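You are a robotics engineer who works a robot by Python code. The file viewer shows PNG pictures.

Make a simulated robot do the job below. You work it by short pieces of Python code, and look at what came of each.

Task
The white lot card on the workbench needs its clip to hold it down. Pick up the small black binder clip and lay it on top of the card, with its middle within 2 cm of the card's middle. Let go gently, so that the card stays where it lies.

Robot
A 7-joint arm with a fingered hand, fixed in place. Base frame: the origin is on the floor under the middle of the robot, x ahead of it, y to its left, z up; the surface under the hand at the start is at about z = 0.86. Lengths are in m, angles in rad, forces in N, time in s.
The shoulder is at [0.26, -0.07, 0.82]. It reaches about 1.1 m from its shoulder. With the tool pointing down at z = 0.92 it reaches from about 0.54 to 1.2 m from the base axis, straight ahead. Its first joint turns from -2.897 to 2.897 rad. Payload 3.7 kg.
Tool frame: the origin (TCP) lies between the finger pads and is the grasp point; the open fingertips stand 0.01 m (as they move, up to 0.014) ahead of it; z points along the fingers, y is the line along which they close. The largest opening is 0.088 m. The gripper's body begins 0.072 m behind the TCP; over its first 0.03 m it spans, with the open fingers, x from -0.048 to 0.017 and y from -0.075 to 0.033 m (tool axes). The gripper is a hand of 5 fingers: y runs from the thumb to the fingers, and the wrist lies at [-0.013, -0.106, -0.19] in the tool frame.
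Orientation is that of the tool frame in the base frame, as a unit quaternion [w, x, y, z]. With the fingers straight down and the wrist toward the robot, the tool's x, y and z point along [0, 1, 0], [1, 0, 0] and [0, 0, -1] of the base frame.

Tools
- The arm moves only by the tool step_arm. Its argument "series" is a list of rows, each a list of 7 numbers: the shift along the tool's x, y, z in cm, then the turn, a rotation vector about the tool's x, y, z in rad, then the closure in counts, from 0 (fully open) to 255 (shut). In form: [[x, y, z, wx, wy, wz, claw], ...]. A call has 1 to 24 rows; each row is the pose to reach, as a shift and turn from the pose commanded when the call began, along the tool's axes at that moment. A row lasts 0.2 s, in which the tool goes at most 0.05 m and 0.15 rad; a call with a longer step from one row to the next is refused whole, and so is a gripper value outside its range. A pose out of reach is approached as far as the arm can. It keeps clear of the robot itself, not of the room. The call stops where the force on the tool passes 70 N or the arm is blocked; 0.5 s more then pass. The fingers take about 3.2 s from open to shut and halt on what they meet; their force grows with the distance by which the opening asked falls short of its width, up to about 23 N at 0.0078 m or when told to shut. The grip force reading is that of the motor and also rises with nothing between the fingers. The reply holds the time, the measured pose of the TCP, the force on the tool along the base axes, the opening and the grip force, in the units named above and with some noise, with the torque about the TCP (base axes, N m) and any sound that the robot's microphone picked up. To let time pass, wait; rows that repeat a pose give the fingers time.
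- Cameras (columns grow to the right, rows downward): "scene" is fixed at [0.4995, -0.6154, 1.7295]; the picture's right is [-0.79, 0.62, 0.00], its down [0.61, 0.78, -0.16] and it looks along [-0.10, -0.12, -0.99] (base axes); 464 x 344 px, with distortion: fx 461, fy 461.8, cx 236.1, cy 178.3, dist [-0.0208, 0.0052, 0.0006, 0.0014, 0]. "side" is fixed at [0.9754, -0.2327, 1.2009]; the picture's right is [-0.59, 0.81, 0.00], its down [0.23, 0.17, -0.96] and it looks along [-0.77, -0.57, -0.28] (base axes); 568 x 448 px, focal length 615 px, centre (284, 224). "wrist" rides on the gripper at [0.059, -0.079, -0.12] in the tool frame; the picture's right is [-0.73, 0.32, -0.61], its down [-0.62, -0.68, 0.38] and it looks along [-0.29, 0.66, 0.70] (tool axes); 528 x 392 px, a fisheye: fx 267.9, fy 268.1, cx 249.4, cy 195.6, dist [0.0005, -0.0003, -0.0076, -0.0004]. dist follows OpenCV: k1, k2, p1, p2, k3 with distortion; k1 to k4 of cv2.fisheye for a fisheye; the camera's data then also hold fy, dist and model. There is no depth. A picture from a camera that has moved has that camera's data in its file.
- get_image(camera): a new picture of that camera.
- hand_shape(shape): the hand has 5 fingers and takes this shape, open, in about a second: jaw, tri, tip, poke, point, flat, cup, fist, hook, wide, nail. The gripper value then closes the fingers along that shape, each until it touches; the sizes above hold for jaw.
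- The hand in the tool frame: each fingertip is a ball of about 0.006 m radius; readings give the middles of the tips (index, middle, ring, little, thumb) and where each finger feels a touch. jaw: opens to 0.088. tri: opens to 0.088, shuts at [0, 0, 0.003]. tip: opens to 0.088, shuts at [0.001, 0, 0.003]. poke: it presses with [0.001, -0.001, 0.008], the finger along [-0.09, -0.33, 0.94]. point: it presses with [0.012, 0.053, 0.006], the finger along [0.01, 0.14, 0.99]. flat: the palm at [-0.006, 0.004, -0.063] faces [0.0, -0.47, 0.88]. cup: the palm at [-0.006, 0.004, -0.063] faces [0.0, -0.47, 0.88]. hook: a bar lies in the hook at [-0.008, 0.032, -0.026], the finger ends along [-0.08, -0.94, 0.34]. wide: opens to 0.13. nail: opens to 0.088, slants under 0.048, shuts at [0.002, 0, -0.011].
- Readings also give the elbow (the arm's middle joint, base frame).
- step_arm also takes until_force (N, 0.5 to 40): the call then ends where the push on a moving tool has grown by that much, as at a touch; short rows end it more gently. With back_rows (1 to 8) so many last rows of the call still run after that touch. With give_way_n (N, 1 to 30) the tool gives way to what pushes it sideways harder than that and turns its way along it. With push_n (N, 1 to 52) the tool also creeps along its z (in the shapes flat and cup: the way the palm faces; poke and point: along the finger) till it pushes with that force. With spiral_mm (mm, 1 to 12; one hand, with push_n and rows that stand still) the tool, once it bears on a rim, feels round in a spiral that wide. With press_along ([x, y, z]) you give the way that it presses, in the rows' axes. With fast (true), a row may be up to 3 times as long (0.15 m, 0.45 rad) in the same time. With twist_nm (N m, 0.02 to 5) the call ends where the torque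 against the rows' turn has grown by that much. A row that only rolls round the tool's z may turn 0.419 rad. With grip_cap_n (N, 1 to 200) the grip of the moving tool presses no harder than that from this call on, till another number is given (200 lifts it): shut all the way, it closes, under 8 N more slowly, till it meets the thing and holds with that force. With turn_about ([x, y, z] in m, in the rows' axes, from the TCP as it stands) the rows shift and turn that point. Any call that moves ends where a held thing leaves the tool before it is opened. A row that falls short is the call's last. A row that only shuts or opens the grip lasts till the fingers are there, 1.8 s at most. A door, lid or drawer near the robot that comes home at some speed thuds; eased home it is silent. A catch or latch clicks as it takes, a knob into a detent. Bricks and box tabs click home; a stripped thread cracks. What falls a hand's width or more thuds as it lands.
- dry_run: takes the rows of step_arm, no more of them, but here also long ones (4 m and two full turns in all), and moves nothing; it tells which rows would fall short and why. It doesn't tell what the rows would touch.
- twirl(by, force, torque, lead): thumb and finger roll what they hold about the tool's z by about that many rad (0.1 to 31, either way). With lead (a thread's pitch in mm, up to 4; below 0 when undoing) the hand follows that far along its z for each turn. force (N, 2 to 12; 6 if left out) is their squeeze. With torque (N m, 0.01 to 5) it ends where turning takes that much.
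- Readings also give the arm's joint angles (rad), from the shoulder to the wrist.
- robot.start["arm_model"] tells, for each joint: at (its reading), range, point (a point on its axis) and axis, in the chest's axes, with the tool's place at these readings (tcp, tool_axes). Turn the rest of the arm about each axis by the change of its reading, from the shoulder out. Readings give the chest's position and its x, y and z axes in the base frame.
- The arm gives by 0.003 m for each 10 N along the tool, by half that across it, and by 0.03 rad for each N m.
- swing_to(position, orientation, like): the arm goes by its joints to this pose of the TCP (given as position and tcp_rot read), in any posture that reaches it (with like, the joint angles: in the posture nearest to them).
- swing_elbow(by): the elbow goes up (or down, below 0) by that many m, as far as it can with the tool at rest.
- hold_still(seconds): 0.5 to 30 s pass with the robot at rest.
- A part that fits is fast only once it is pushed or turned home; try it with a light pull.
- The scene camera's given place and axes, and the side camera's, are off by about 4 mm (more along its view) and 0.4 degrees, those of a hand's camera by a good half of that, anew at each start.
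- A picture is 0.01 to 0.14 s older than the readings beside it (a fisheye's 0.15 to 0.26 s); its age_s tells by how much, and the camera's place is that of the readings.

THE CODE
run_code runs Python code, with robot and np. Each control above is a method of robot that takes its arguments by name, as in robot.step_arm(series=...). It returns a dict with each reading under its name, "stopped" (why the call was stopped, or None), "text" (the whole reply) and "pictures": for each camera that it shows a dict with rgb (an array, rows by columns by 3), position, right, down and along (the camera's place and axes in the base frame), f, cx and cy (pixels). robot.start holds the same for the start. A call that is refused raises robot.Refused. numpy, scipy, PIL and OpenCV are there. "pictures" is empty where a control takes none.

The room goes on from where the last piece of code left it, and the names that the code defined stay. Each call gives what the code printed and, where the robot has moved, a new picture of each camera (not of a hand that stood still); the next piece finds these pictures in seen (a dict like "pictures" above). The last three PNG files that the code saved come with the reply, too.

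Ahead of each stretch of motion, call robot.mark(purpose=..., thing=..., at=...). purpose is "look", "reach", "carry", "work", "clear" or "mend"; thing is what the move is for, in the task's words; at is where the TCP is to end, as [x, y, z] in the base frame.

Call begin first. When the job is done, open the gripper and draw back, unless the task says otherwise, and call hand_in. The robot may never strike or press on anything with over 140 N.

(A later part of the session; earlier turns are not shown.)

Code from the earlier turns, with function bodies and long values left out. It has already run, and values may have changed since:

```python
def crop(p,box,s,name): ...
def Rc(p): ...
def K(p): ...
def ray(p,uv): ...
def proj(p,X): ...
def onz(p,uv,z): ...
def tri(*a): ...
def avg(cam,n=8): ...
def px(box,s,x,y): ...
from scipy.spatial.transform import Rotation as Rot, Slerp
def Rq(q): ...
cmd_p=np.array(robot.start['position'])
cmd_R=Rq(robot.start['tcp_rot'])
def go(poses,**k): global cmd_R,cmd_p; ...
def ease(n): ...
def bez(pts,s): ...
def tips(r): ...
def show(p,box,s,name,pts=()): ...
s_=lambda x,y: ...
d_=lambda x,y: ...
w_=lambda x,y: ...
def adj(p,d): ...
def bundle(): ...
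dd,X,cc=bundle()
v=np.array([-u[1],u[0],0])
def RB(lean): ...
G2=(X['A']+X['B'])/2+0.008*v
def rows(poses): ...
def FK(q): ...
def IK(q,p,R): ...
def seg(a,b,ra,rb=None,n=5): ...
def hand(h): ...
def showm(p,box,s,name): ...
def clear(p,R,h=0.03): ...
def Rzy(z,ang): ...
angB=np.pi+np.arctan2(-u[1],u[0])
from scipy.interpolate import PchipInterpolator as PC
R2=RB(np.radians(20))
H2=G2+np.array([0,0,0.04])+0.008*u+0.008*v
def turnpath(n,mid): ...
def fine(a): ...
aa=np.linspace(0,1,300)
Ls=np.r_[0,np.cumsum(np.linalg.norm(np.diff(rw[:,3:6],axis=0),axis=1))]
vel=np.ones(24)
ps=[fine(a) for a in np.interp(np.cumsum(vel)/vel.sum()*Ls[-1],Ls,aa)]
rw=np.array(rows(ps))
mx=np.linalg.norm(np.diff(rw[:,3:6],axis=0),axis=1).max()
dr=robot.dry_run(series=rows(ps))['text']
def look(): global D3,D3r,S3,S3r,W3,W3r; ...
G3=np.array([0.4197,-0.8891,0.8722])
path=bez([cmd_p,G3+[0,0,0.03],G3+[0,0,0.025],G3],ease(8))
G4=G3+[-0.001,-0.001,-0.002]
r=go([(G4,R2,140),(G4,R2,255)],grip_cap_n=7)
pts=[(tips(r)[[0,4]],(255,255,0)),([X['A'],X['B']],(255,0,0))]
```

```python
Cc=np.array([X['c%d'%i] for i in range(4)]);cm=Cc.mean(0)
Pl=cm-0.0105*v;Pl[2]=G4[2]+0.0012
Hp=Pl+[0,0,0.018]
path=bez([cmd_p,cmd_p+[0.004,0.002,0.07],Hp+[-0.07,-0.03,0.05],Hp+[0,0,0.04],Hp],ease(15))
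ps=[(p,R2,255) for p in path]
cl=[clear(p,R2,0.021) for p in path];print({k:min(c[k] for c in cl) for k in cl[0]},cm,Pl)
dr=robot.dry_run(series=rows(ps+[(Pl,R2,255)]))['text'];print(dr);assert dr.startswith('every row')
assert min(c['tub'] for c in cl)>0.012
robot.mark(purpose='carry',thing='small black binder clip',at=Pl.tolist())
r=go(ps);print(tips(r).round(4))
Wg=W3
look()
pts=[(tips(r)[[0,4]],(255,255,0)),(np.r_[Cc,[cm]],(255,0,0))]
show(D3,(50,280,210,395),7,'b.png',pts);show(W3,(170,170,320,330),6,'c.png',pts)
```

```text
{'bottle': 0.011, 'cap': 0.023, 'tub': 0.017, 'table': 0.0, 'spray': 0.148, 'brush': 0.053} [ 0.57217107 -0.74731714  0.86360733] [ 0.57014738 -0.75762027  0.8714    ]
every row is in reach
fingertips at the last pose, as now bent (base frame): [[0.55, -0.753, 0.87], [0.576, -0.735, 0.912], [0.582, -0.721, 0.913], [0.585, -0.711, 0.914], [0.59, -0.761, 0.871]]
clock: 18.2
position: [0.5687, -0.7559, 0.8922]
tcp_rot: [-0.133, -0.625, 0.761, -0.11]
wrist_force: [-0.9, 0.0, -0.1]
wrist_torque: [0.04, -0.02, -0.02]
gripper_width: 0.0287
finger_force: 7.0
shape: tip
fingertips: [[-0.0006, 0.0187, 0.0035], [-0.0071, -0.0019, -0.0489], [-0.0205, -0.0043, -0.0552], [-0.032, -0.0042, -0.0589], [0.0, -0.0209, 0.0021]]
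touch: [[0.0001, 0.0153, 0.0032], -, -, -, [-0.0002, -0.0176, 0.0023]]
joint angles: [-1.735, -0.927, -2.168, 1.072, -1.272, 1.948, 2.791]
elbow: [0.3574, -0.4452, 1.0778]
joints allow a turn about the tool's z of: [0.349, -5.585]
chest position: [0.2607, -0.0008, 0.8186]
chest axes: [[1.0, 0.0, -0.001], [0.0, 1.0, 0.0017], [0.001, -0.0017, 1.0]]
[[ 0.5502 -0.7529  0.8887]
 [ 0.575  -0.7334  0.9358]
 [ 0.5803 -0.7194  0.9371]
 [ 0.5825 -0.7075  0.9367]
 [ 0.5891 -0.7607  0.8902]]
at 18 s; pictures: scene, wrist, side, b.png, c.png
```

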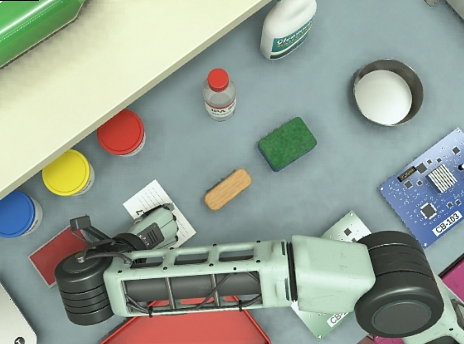

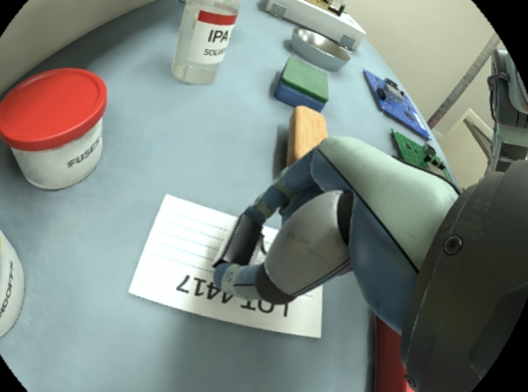

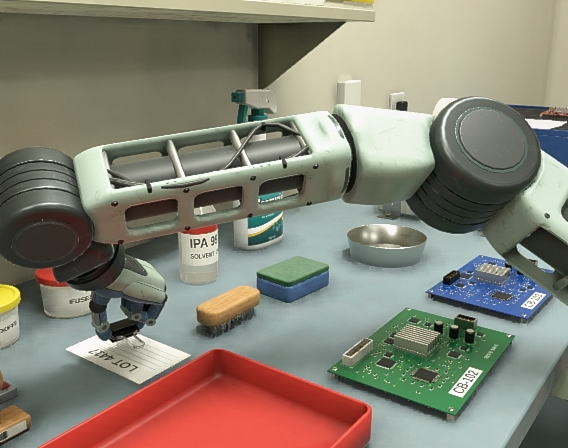

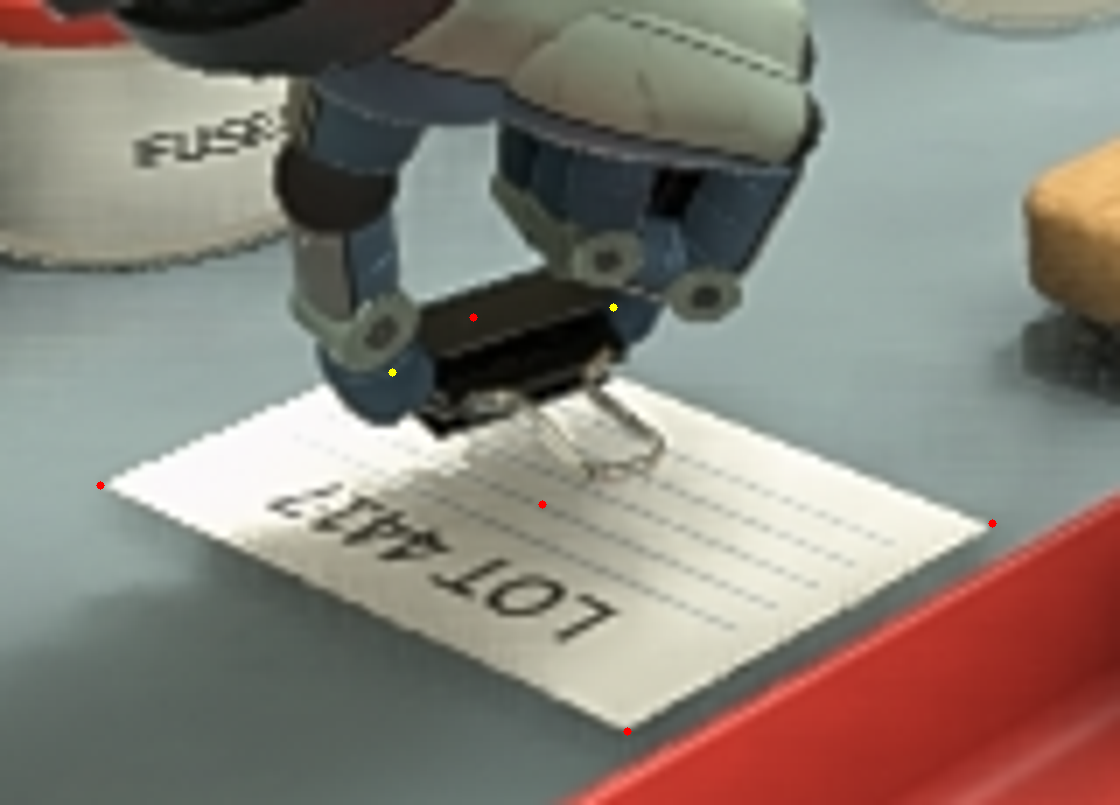

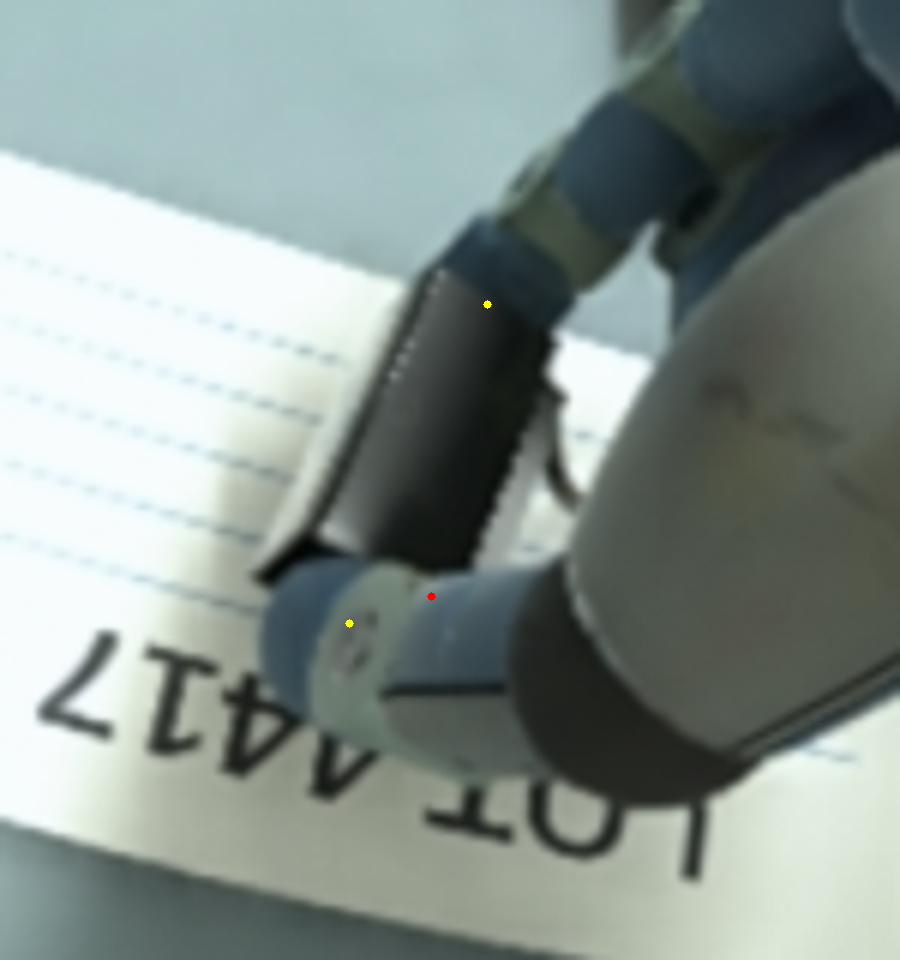

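```python
Pe=Pl.copy();Pe[2]=0.8692
zs=[0.8855,0.881,0.877,0.874,0.8722,0.871,0.870,0.8692]
robot.mark(purpose='carry',thing='small black binder clip',at=Pe.tolist())
r=go([(np.r_[Pe[:2],z],R2,255) for z in zs],until_force=1.8);print(tips(r).round(4),r['stopped'])
look()
pts=[(tips(r)[[0,4]],(255,255,0)),(np.r_[Cc,[cm]],(255,0,0))]
show(D3,(80,305,180,380),11,'b.png',pts);show(W3,(170,170,320,330),6,'c.png',pts)
```

```text
clock: 20.3
position: [0.5687, -0.7555, 0.8735]
tcp_rot: [-0.133, -0.625, 0.761, -0.11]
wrist_force: [0.0, 0.3, 0.7]
wrist_torque: [-0.01, 0.02, 0.0]
gripper_width: 0.0287
finger_force: 7.3
shape: tip
fingertips: [[-0.0006, 0.0187, 0.0035], [-0.0071, -0.0019, -0.0489], [-0.0205, -0.0043, -0.0552], [-0.032, -0.0042, -0.0589], [0.0, -0.0209, 0.0021]]
touch: [[0.0004, 0.0151, 0.0032], -, -, -, [-0.0002, -0.016, 0.0019]]
joint angles: [-1.728, -0.941, -2.169, 1.098, -1.274, 1.929, 2.817]
elbow: [0.3551, -0.4524, 1.0761]
joints allow a turn about the tool's z of: [0.349, -5.585]
chest position: [0.2607, -0.0008, 0.8186]
chest axes: [[1.0, 0.0, -0.001], [0.0, 1.0, 0.0017], [0.001, -0.0017, 1.0]]
stopped in row 8: the force on the tool changed by as much as was asked; the commanded pose now lies on the row's line, as far along as the tool got
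[[ 0.5502 -0.7525  0.87  ]
 [ 0.575  -0.733   0.9171]
 [ 0.5803 -0.719   0.9184]
 [ 0.5825 -0.7071  0.918 ]
 [ 0.5891 -0.7603  0.8715]] stopped in row 8: the force on the tool changed by as much as was asked; the commanded pose now lies on the row's line, as far along as the tool got
at 20 s; pictures: scene, wrist, side, b.png, c.png
```

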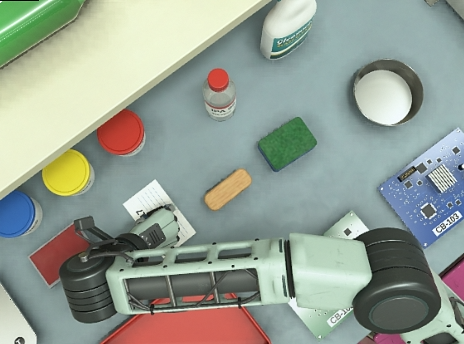

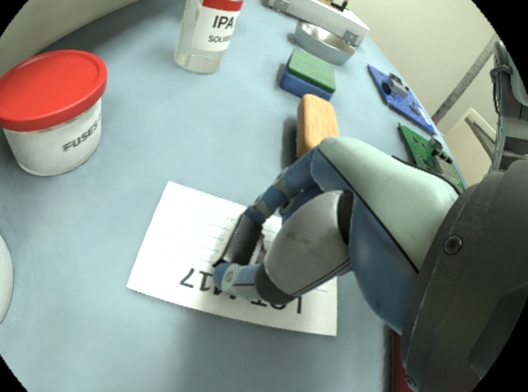

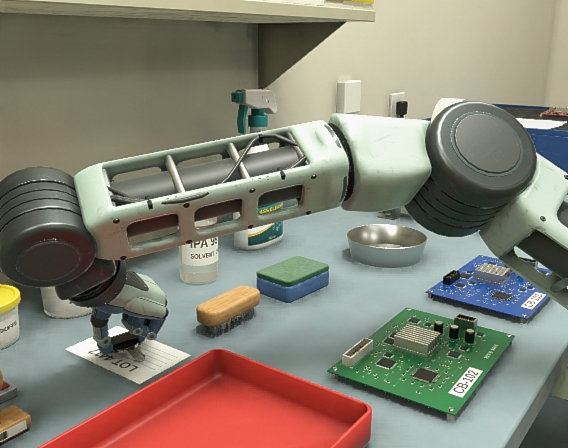

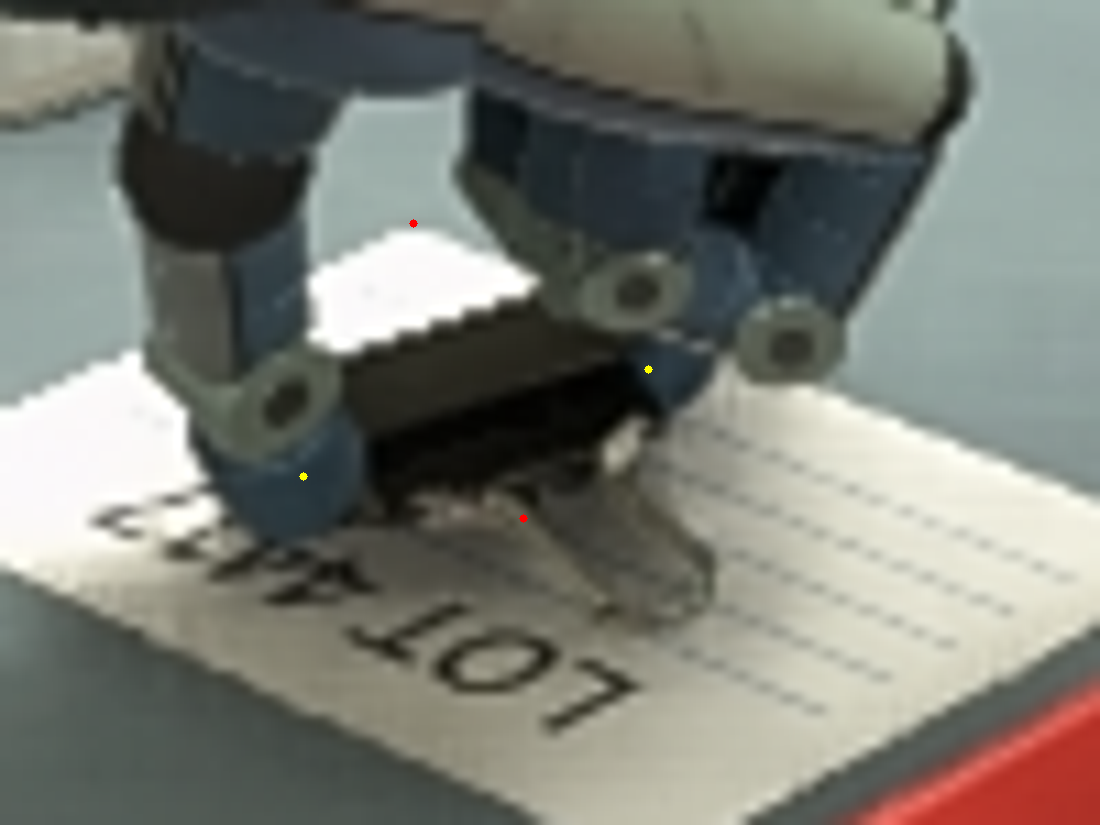

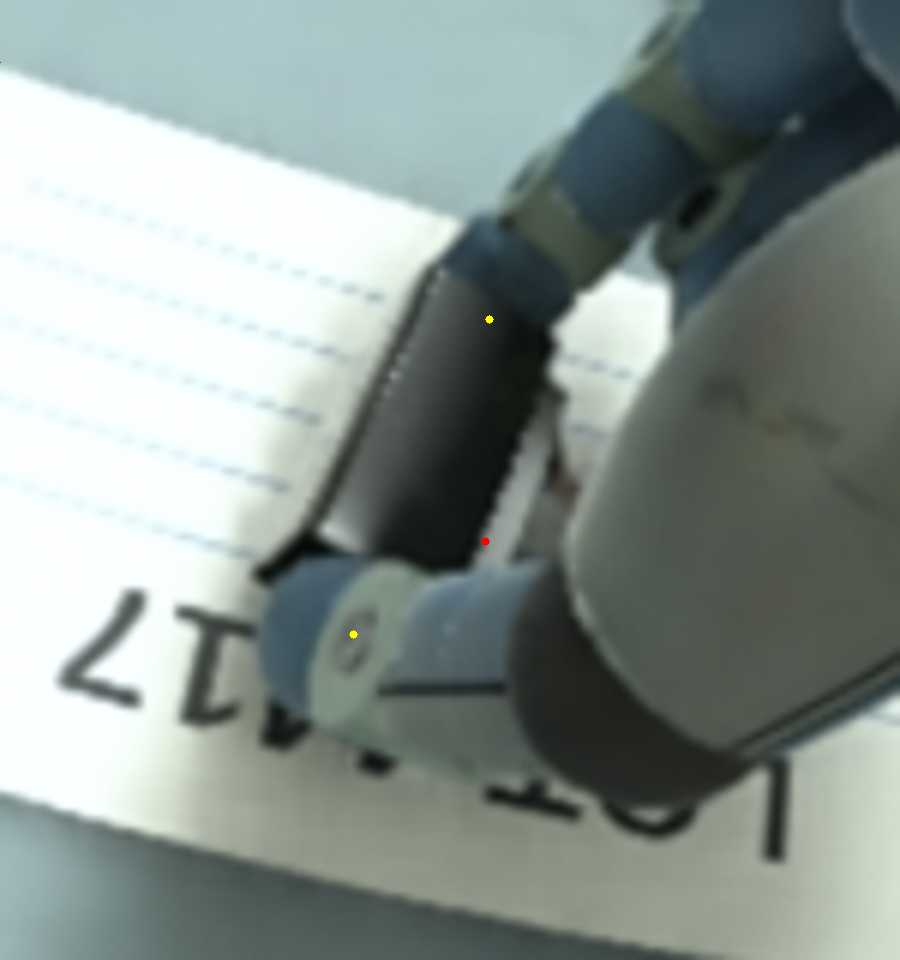

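```python
p0=cmd_p.copy();R0=cmd_R.copy()
E=np.array([0.535,-0.725,1.005]);RE=Rzy(np.array([0,-0.17,-1.]),np.radians(145))
s=ease(13);path=bez([p0,p0+[0,0,0.06],p0+[0,0,0.1],E],s)
sl=Slerp([0,1],Rot.from_matrix([R0,RE]))
ps=[(p0,R0,165),(p0,R0,145),(p0,R0,125)]+[(p,sl(np.clip((a-0.17)/0.83,0,1)).as_matrix(),125-85*np.clip((a-0.2)/0.8,0,1)) for p,a in zip(path,s)]
dr=robot.dry_run(series=rows(ps))['text'];print(dr);assert dr.startswith('every row')
robot.mark(purpose='clear',thing='small black binder clip',at=E.tolist())
r=go(ps)
look()
pts=[(np.r_[Cc,[cm]],(255,0,0))]
show(S3,(110,170,210,270),9,'a.png',pts);show(D3,(55,315,205,395),8,'b.png',pts);show(W3,(0,100,300,392),4,'c.png',pts)
```

```text
every row is in reach
fingertips at the last pose, as now bent (base frame): [[0.52, -0.737, 1.004], [0.534, -0.71, 1.052], [0.527, -0.697, 1.056], [0.522, -0.687, 1.058], [0.553, -0.714, 1.001]]
clock: 24.5
position: [0.5348, -0.7262, 1.0055]
tcp_rot: [0.077, 0.883, -0.461, 0.036]
wrist_force: [0.7, -0.6, 0.2]
wrist_torque: [0.01, -0.01, -0.02]
gripper_width: 0.0732
finger_force: 0.1
shape: tip
fingertips: [[-0.0005, 0.0427, 0.0031], [-0.0069, -0.0035, -0.0405], [-0.0213, -0.0066, -0.0454], [-0.0311, -0.0072, -0.0521], [0.0005, -0.0447, 0.0025]]
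joint angles: [-1.499, -0.693, -1.984, 1.309, -1.363, 1.71, 1.99]
elbow: [0.2749, -0.3862, 1.1664]
joints allow a turn about the tool's z of: [0.873, -3.491]
chest position: [0.2606, -0.0006, 0.8186]
chest axes: [[1.0, 0.0, -0.0009], [0.0, 1.0, 0.0015], [0.0009, -0.0015, 1.0]]
at 25 s; pictures: scene, wrist, side, a.png, b.png, c.png
```

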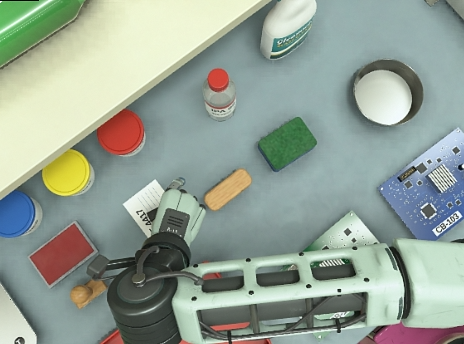

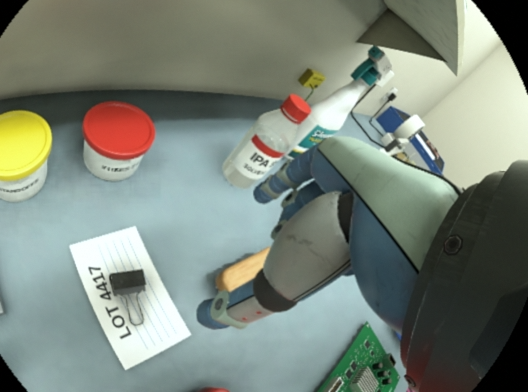

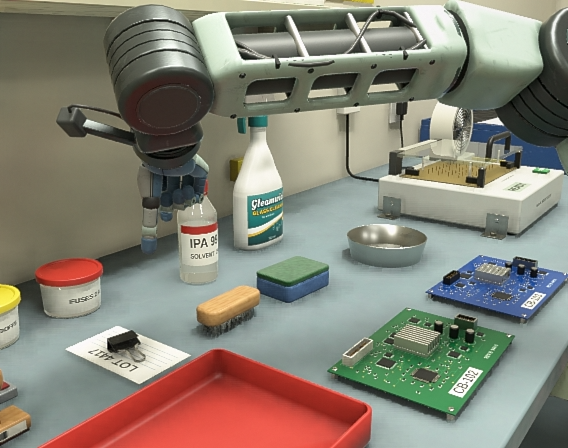

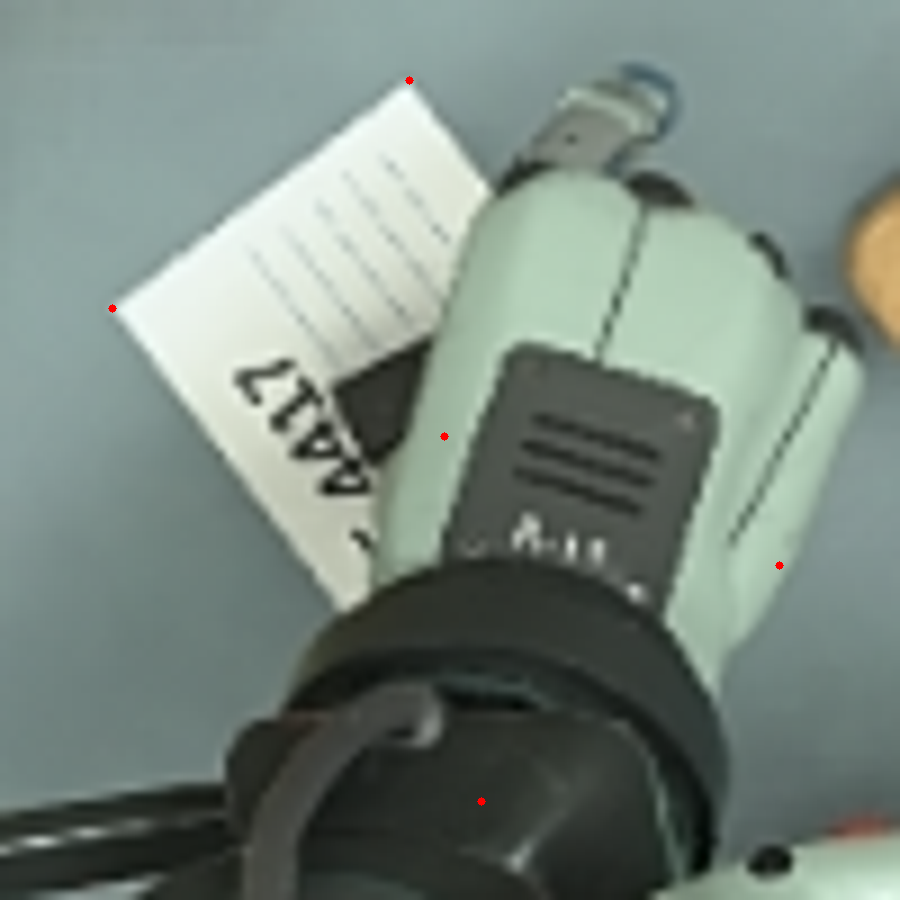

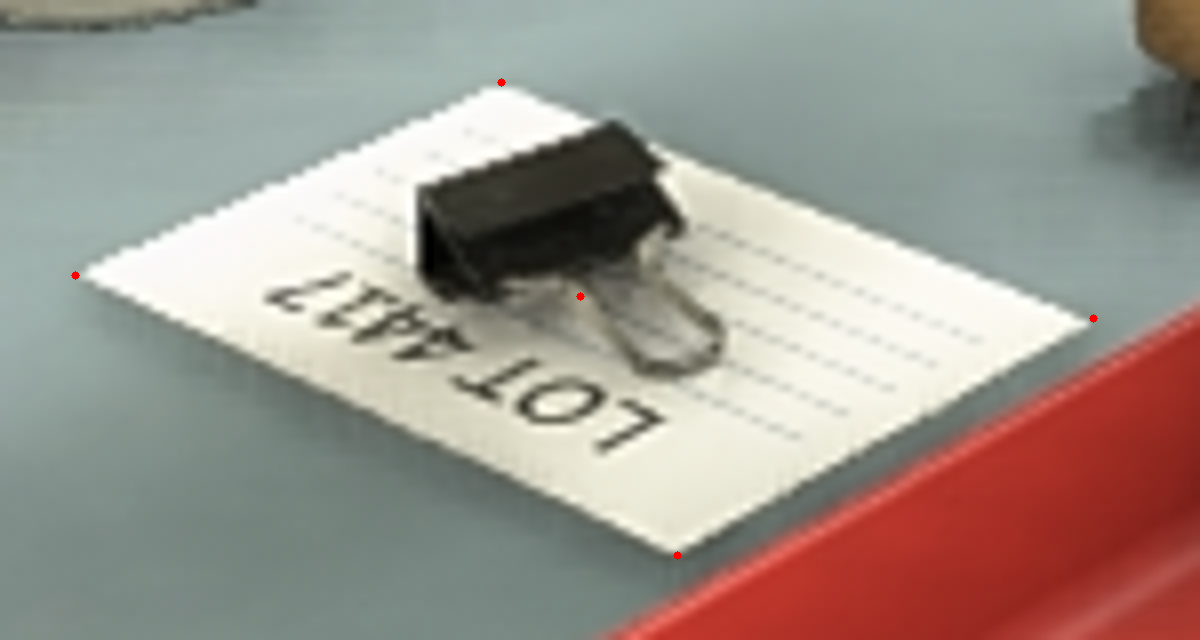

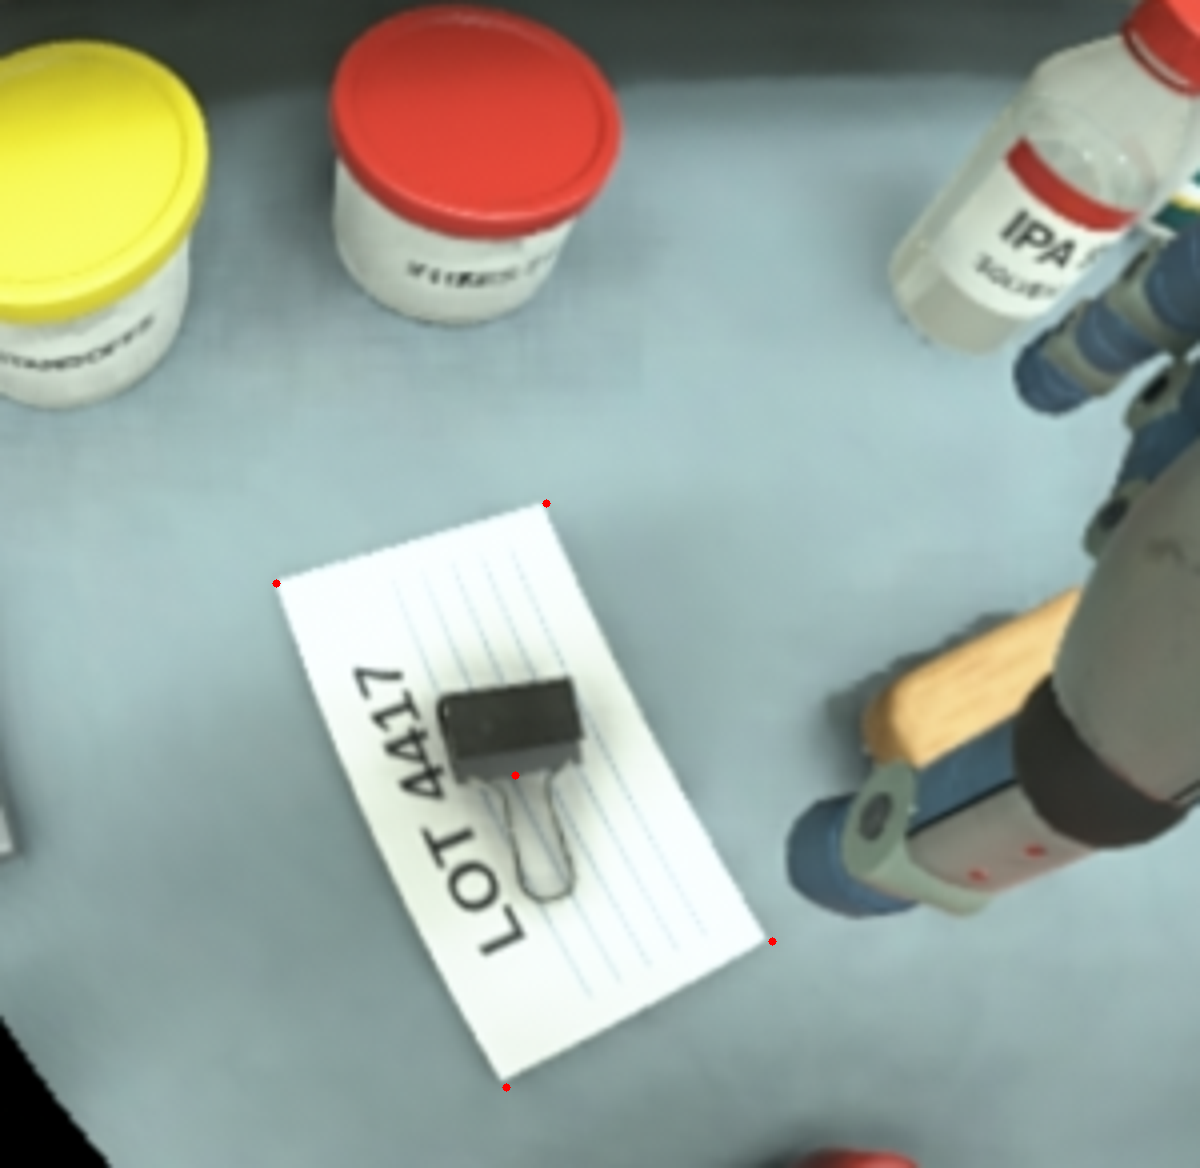

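```python
f=lambda a,b:tri((D3,px((55,315),8,*a)),(W3,px((0,100),4,*b)))
a=f((418,187),(442,695));b=f((615,119),(571,678));h=f((690,368),(548,899));print(a,b,h)
sp=(a[0]+b[0])/2
print('whole clip',np.linalg.norm(((sp+h[0])/2-cm)[:2]),'body',np.linalg.norm((sp+0.01*v-cm)[:2]))
```

```text
(array([ 0.5838, -0.7676,  0.8795]), [0.0006, 0.0006]) (array([ 0.5531, -0.7611,  0.8798]), [0.0003, 0.0003]) (array([ 0.5788, -0.7172,  0.865 ]), [0.0005, 0.0005])
whole clip 0.006701750343080095 body 0.007439824065681173
at 25 s; pictures: none, as the robot has not moved
```

Request:
hand_in()

```text
Handed in.
```

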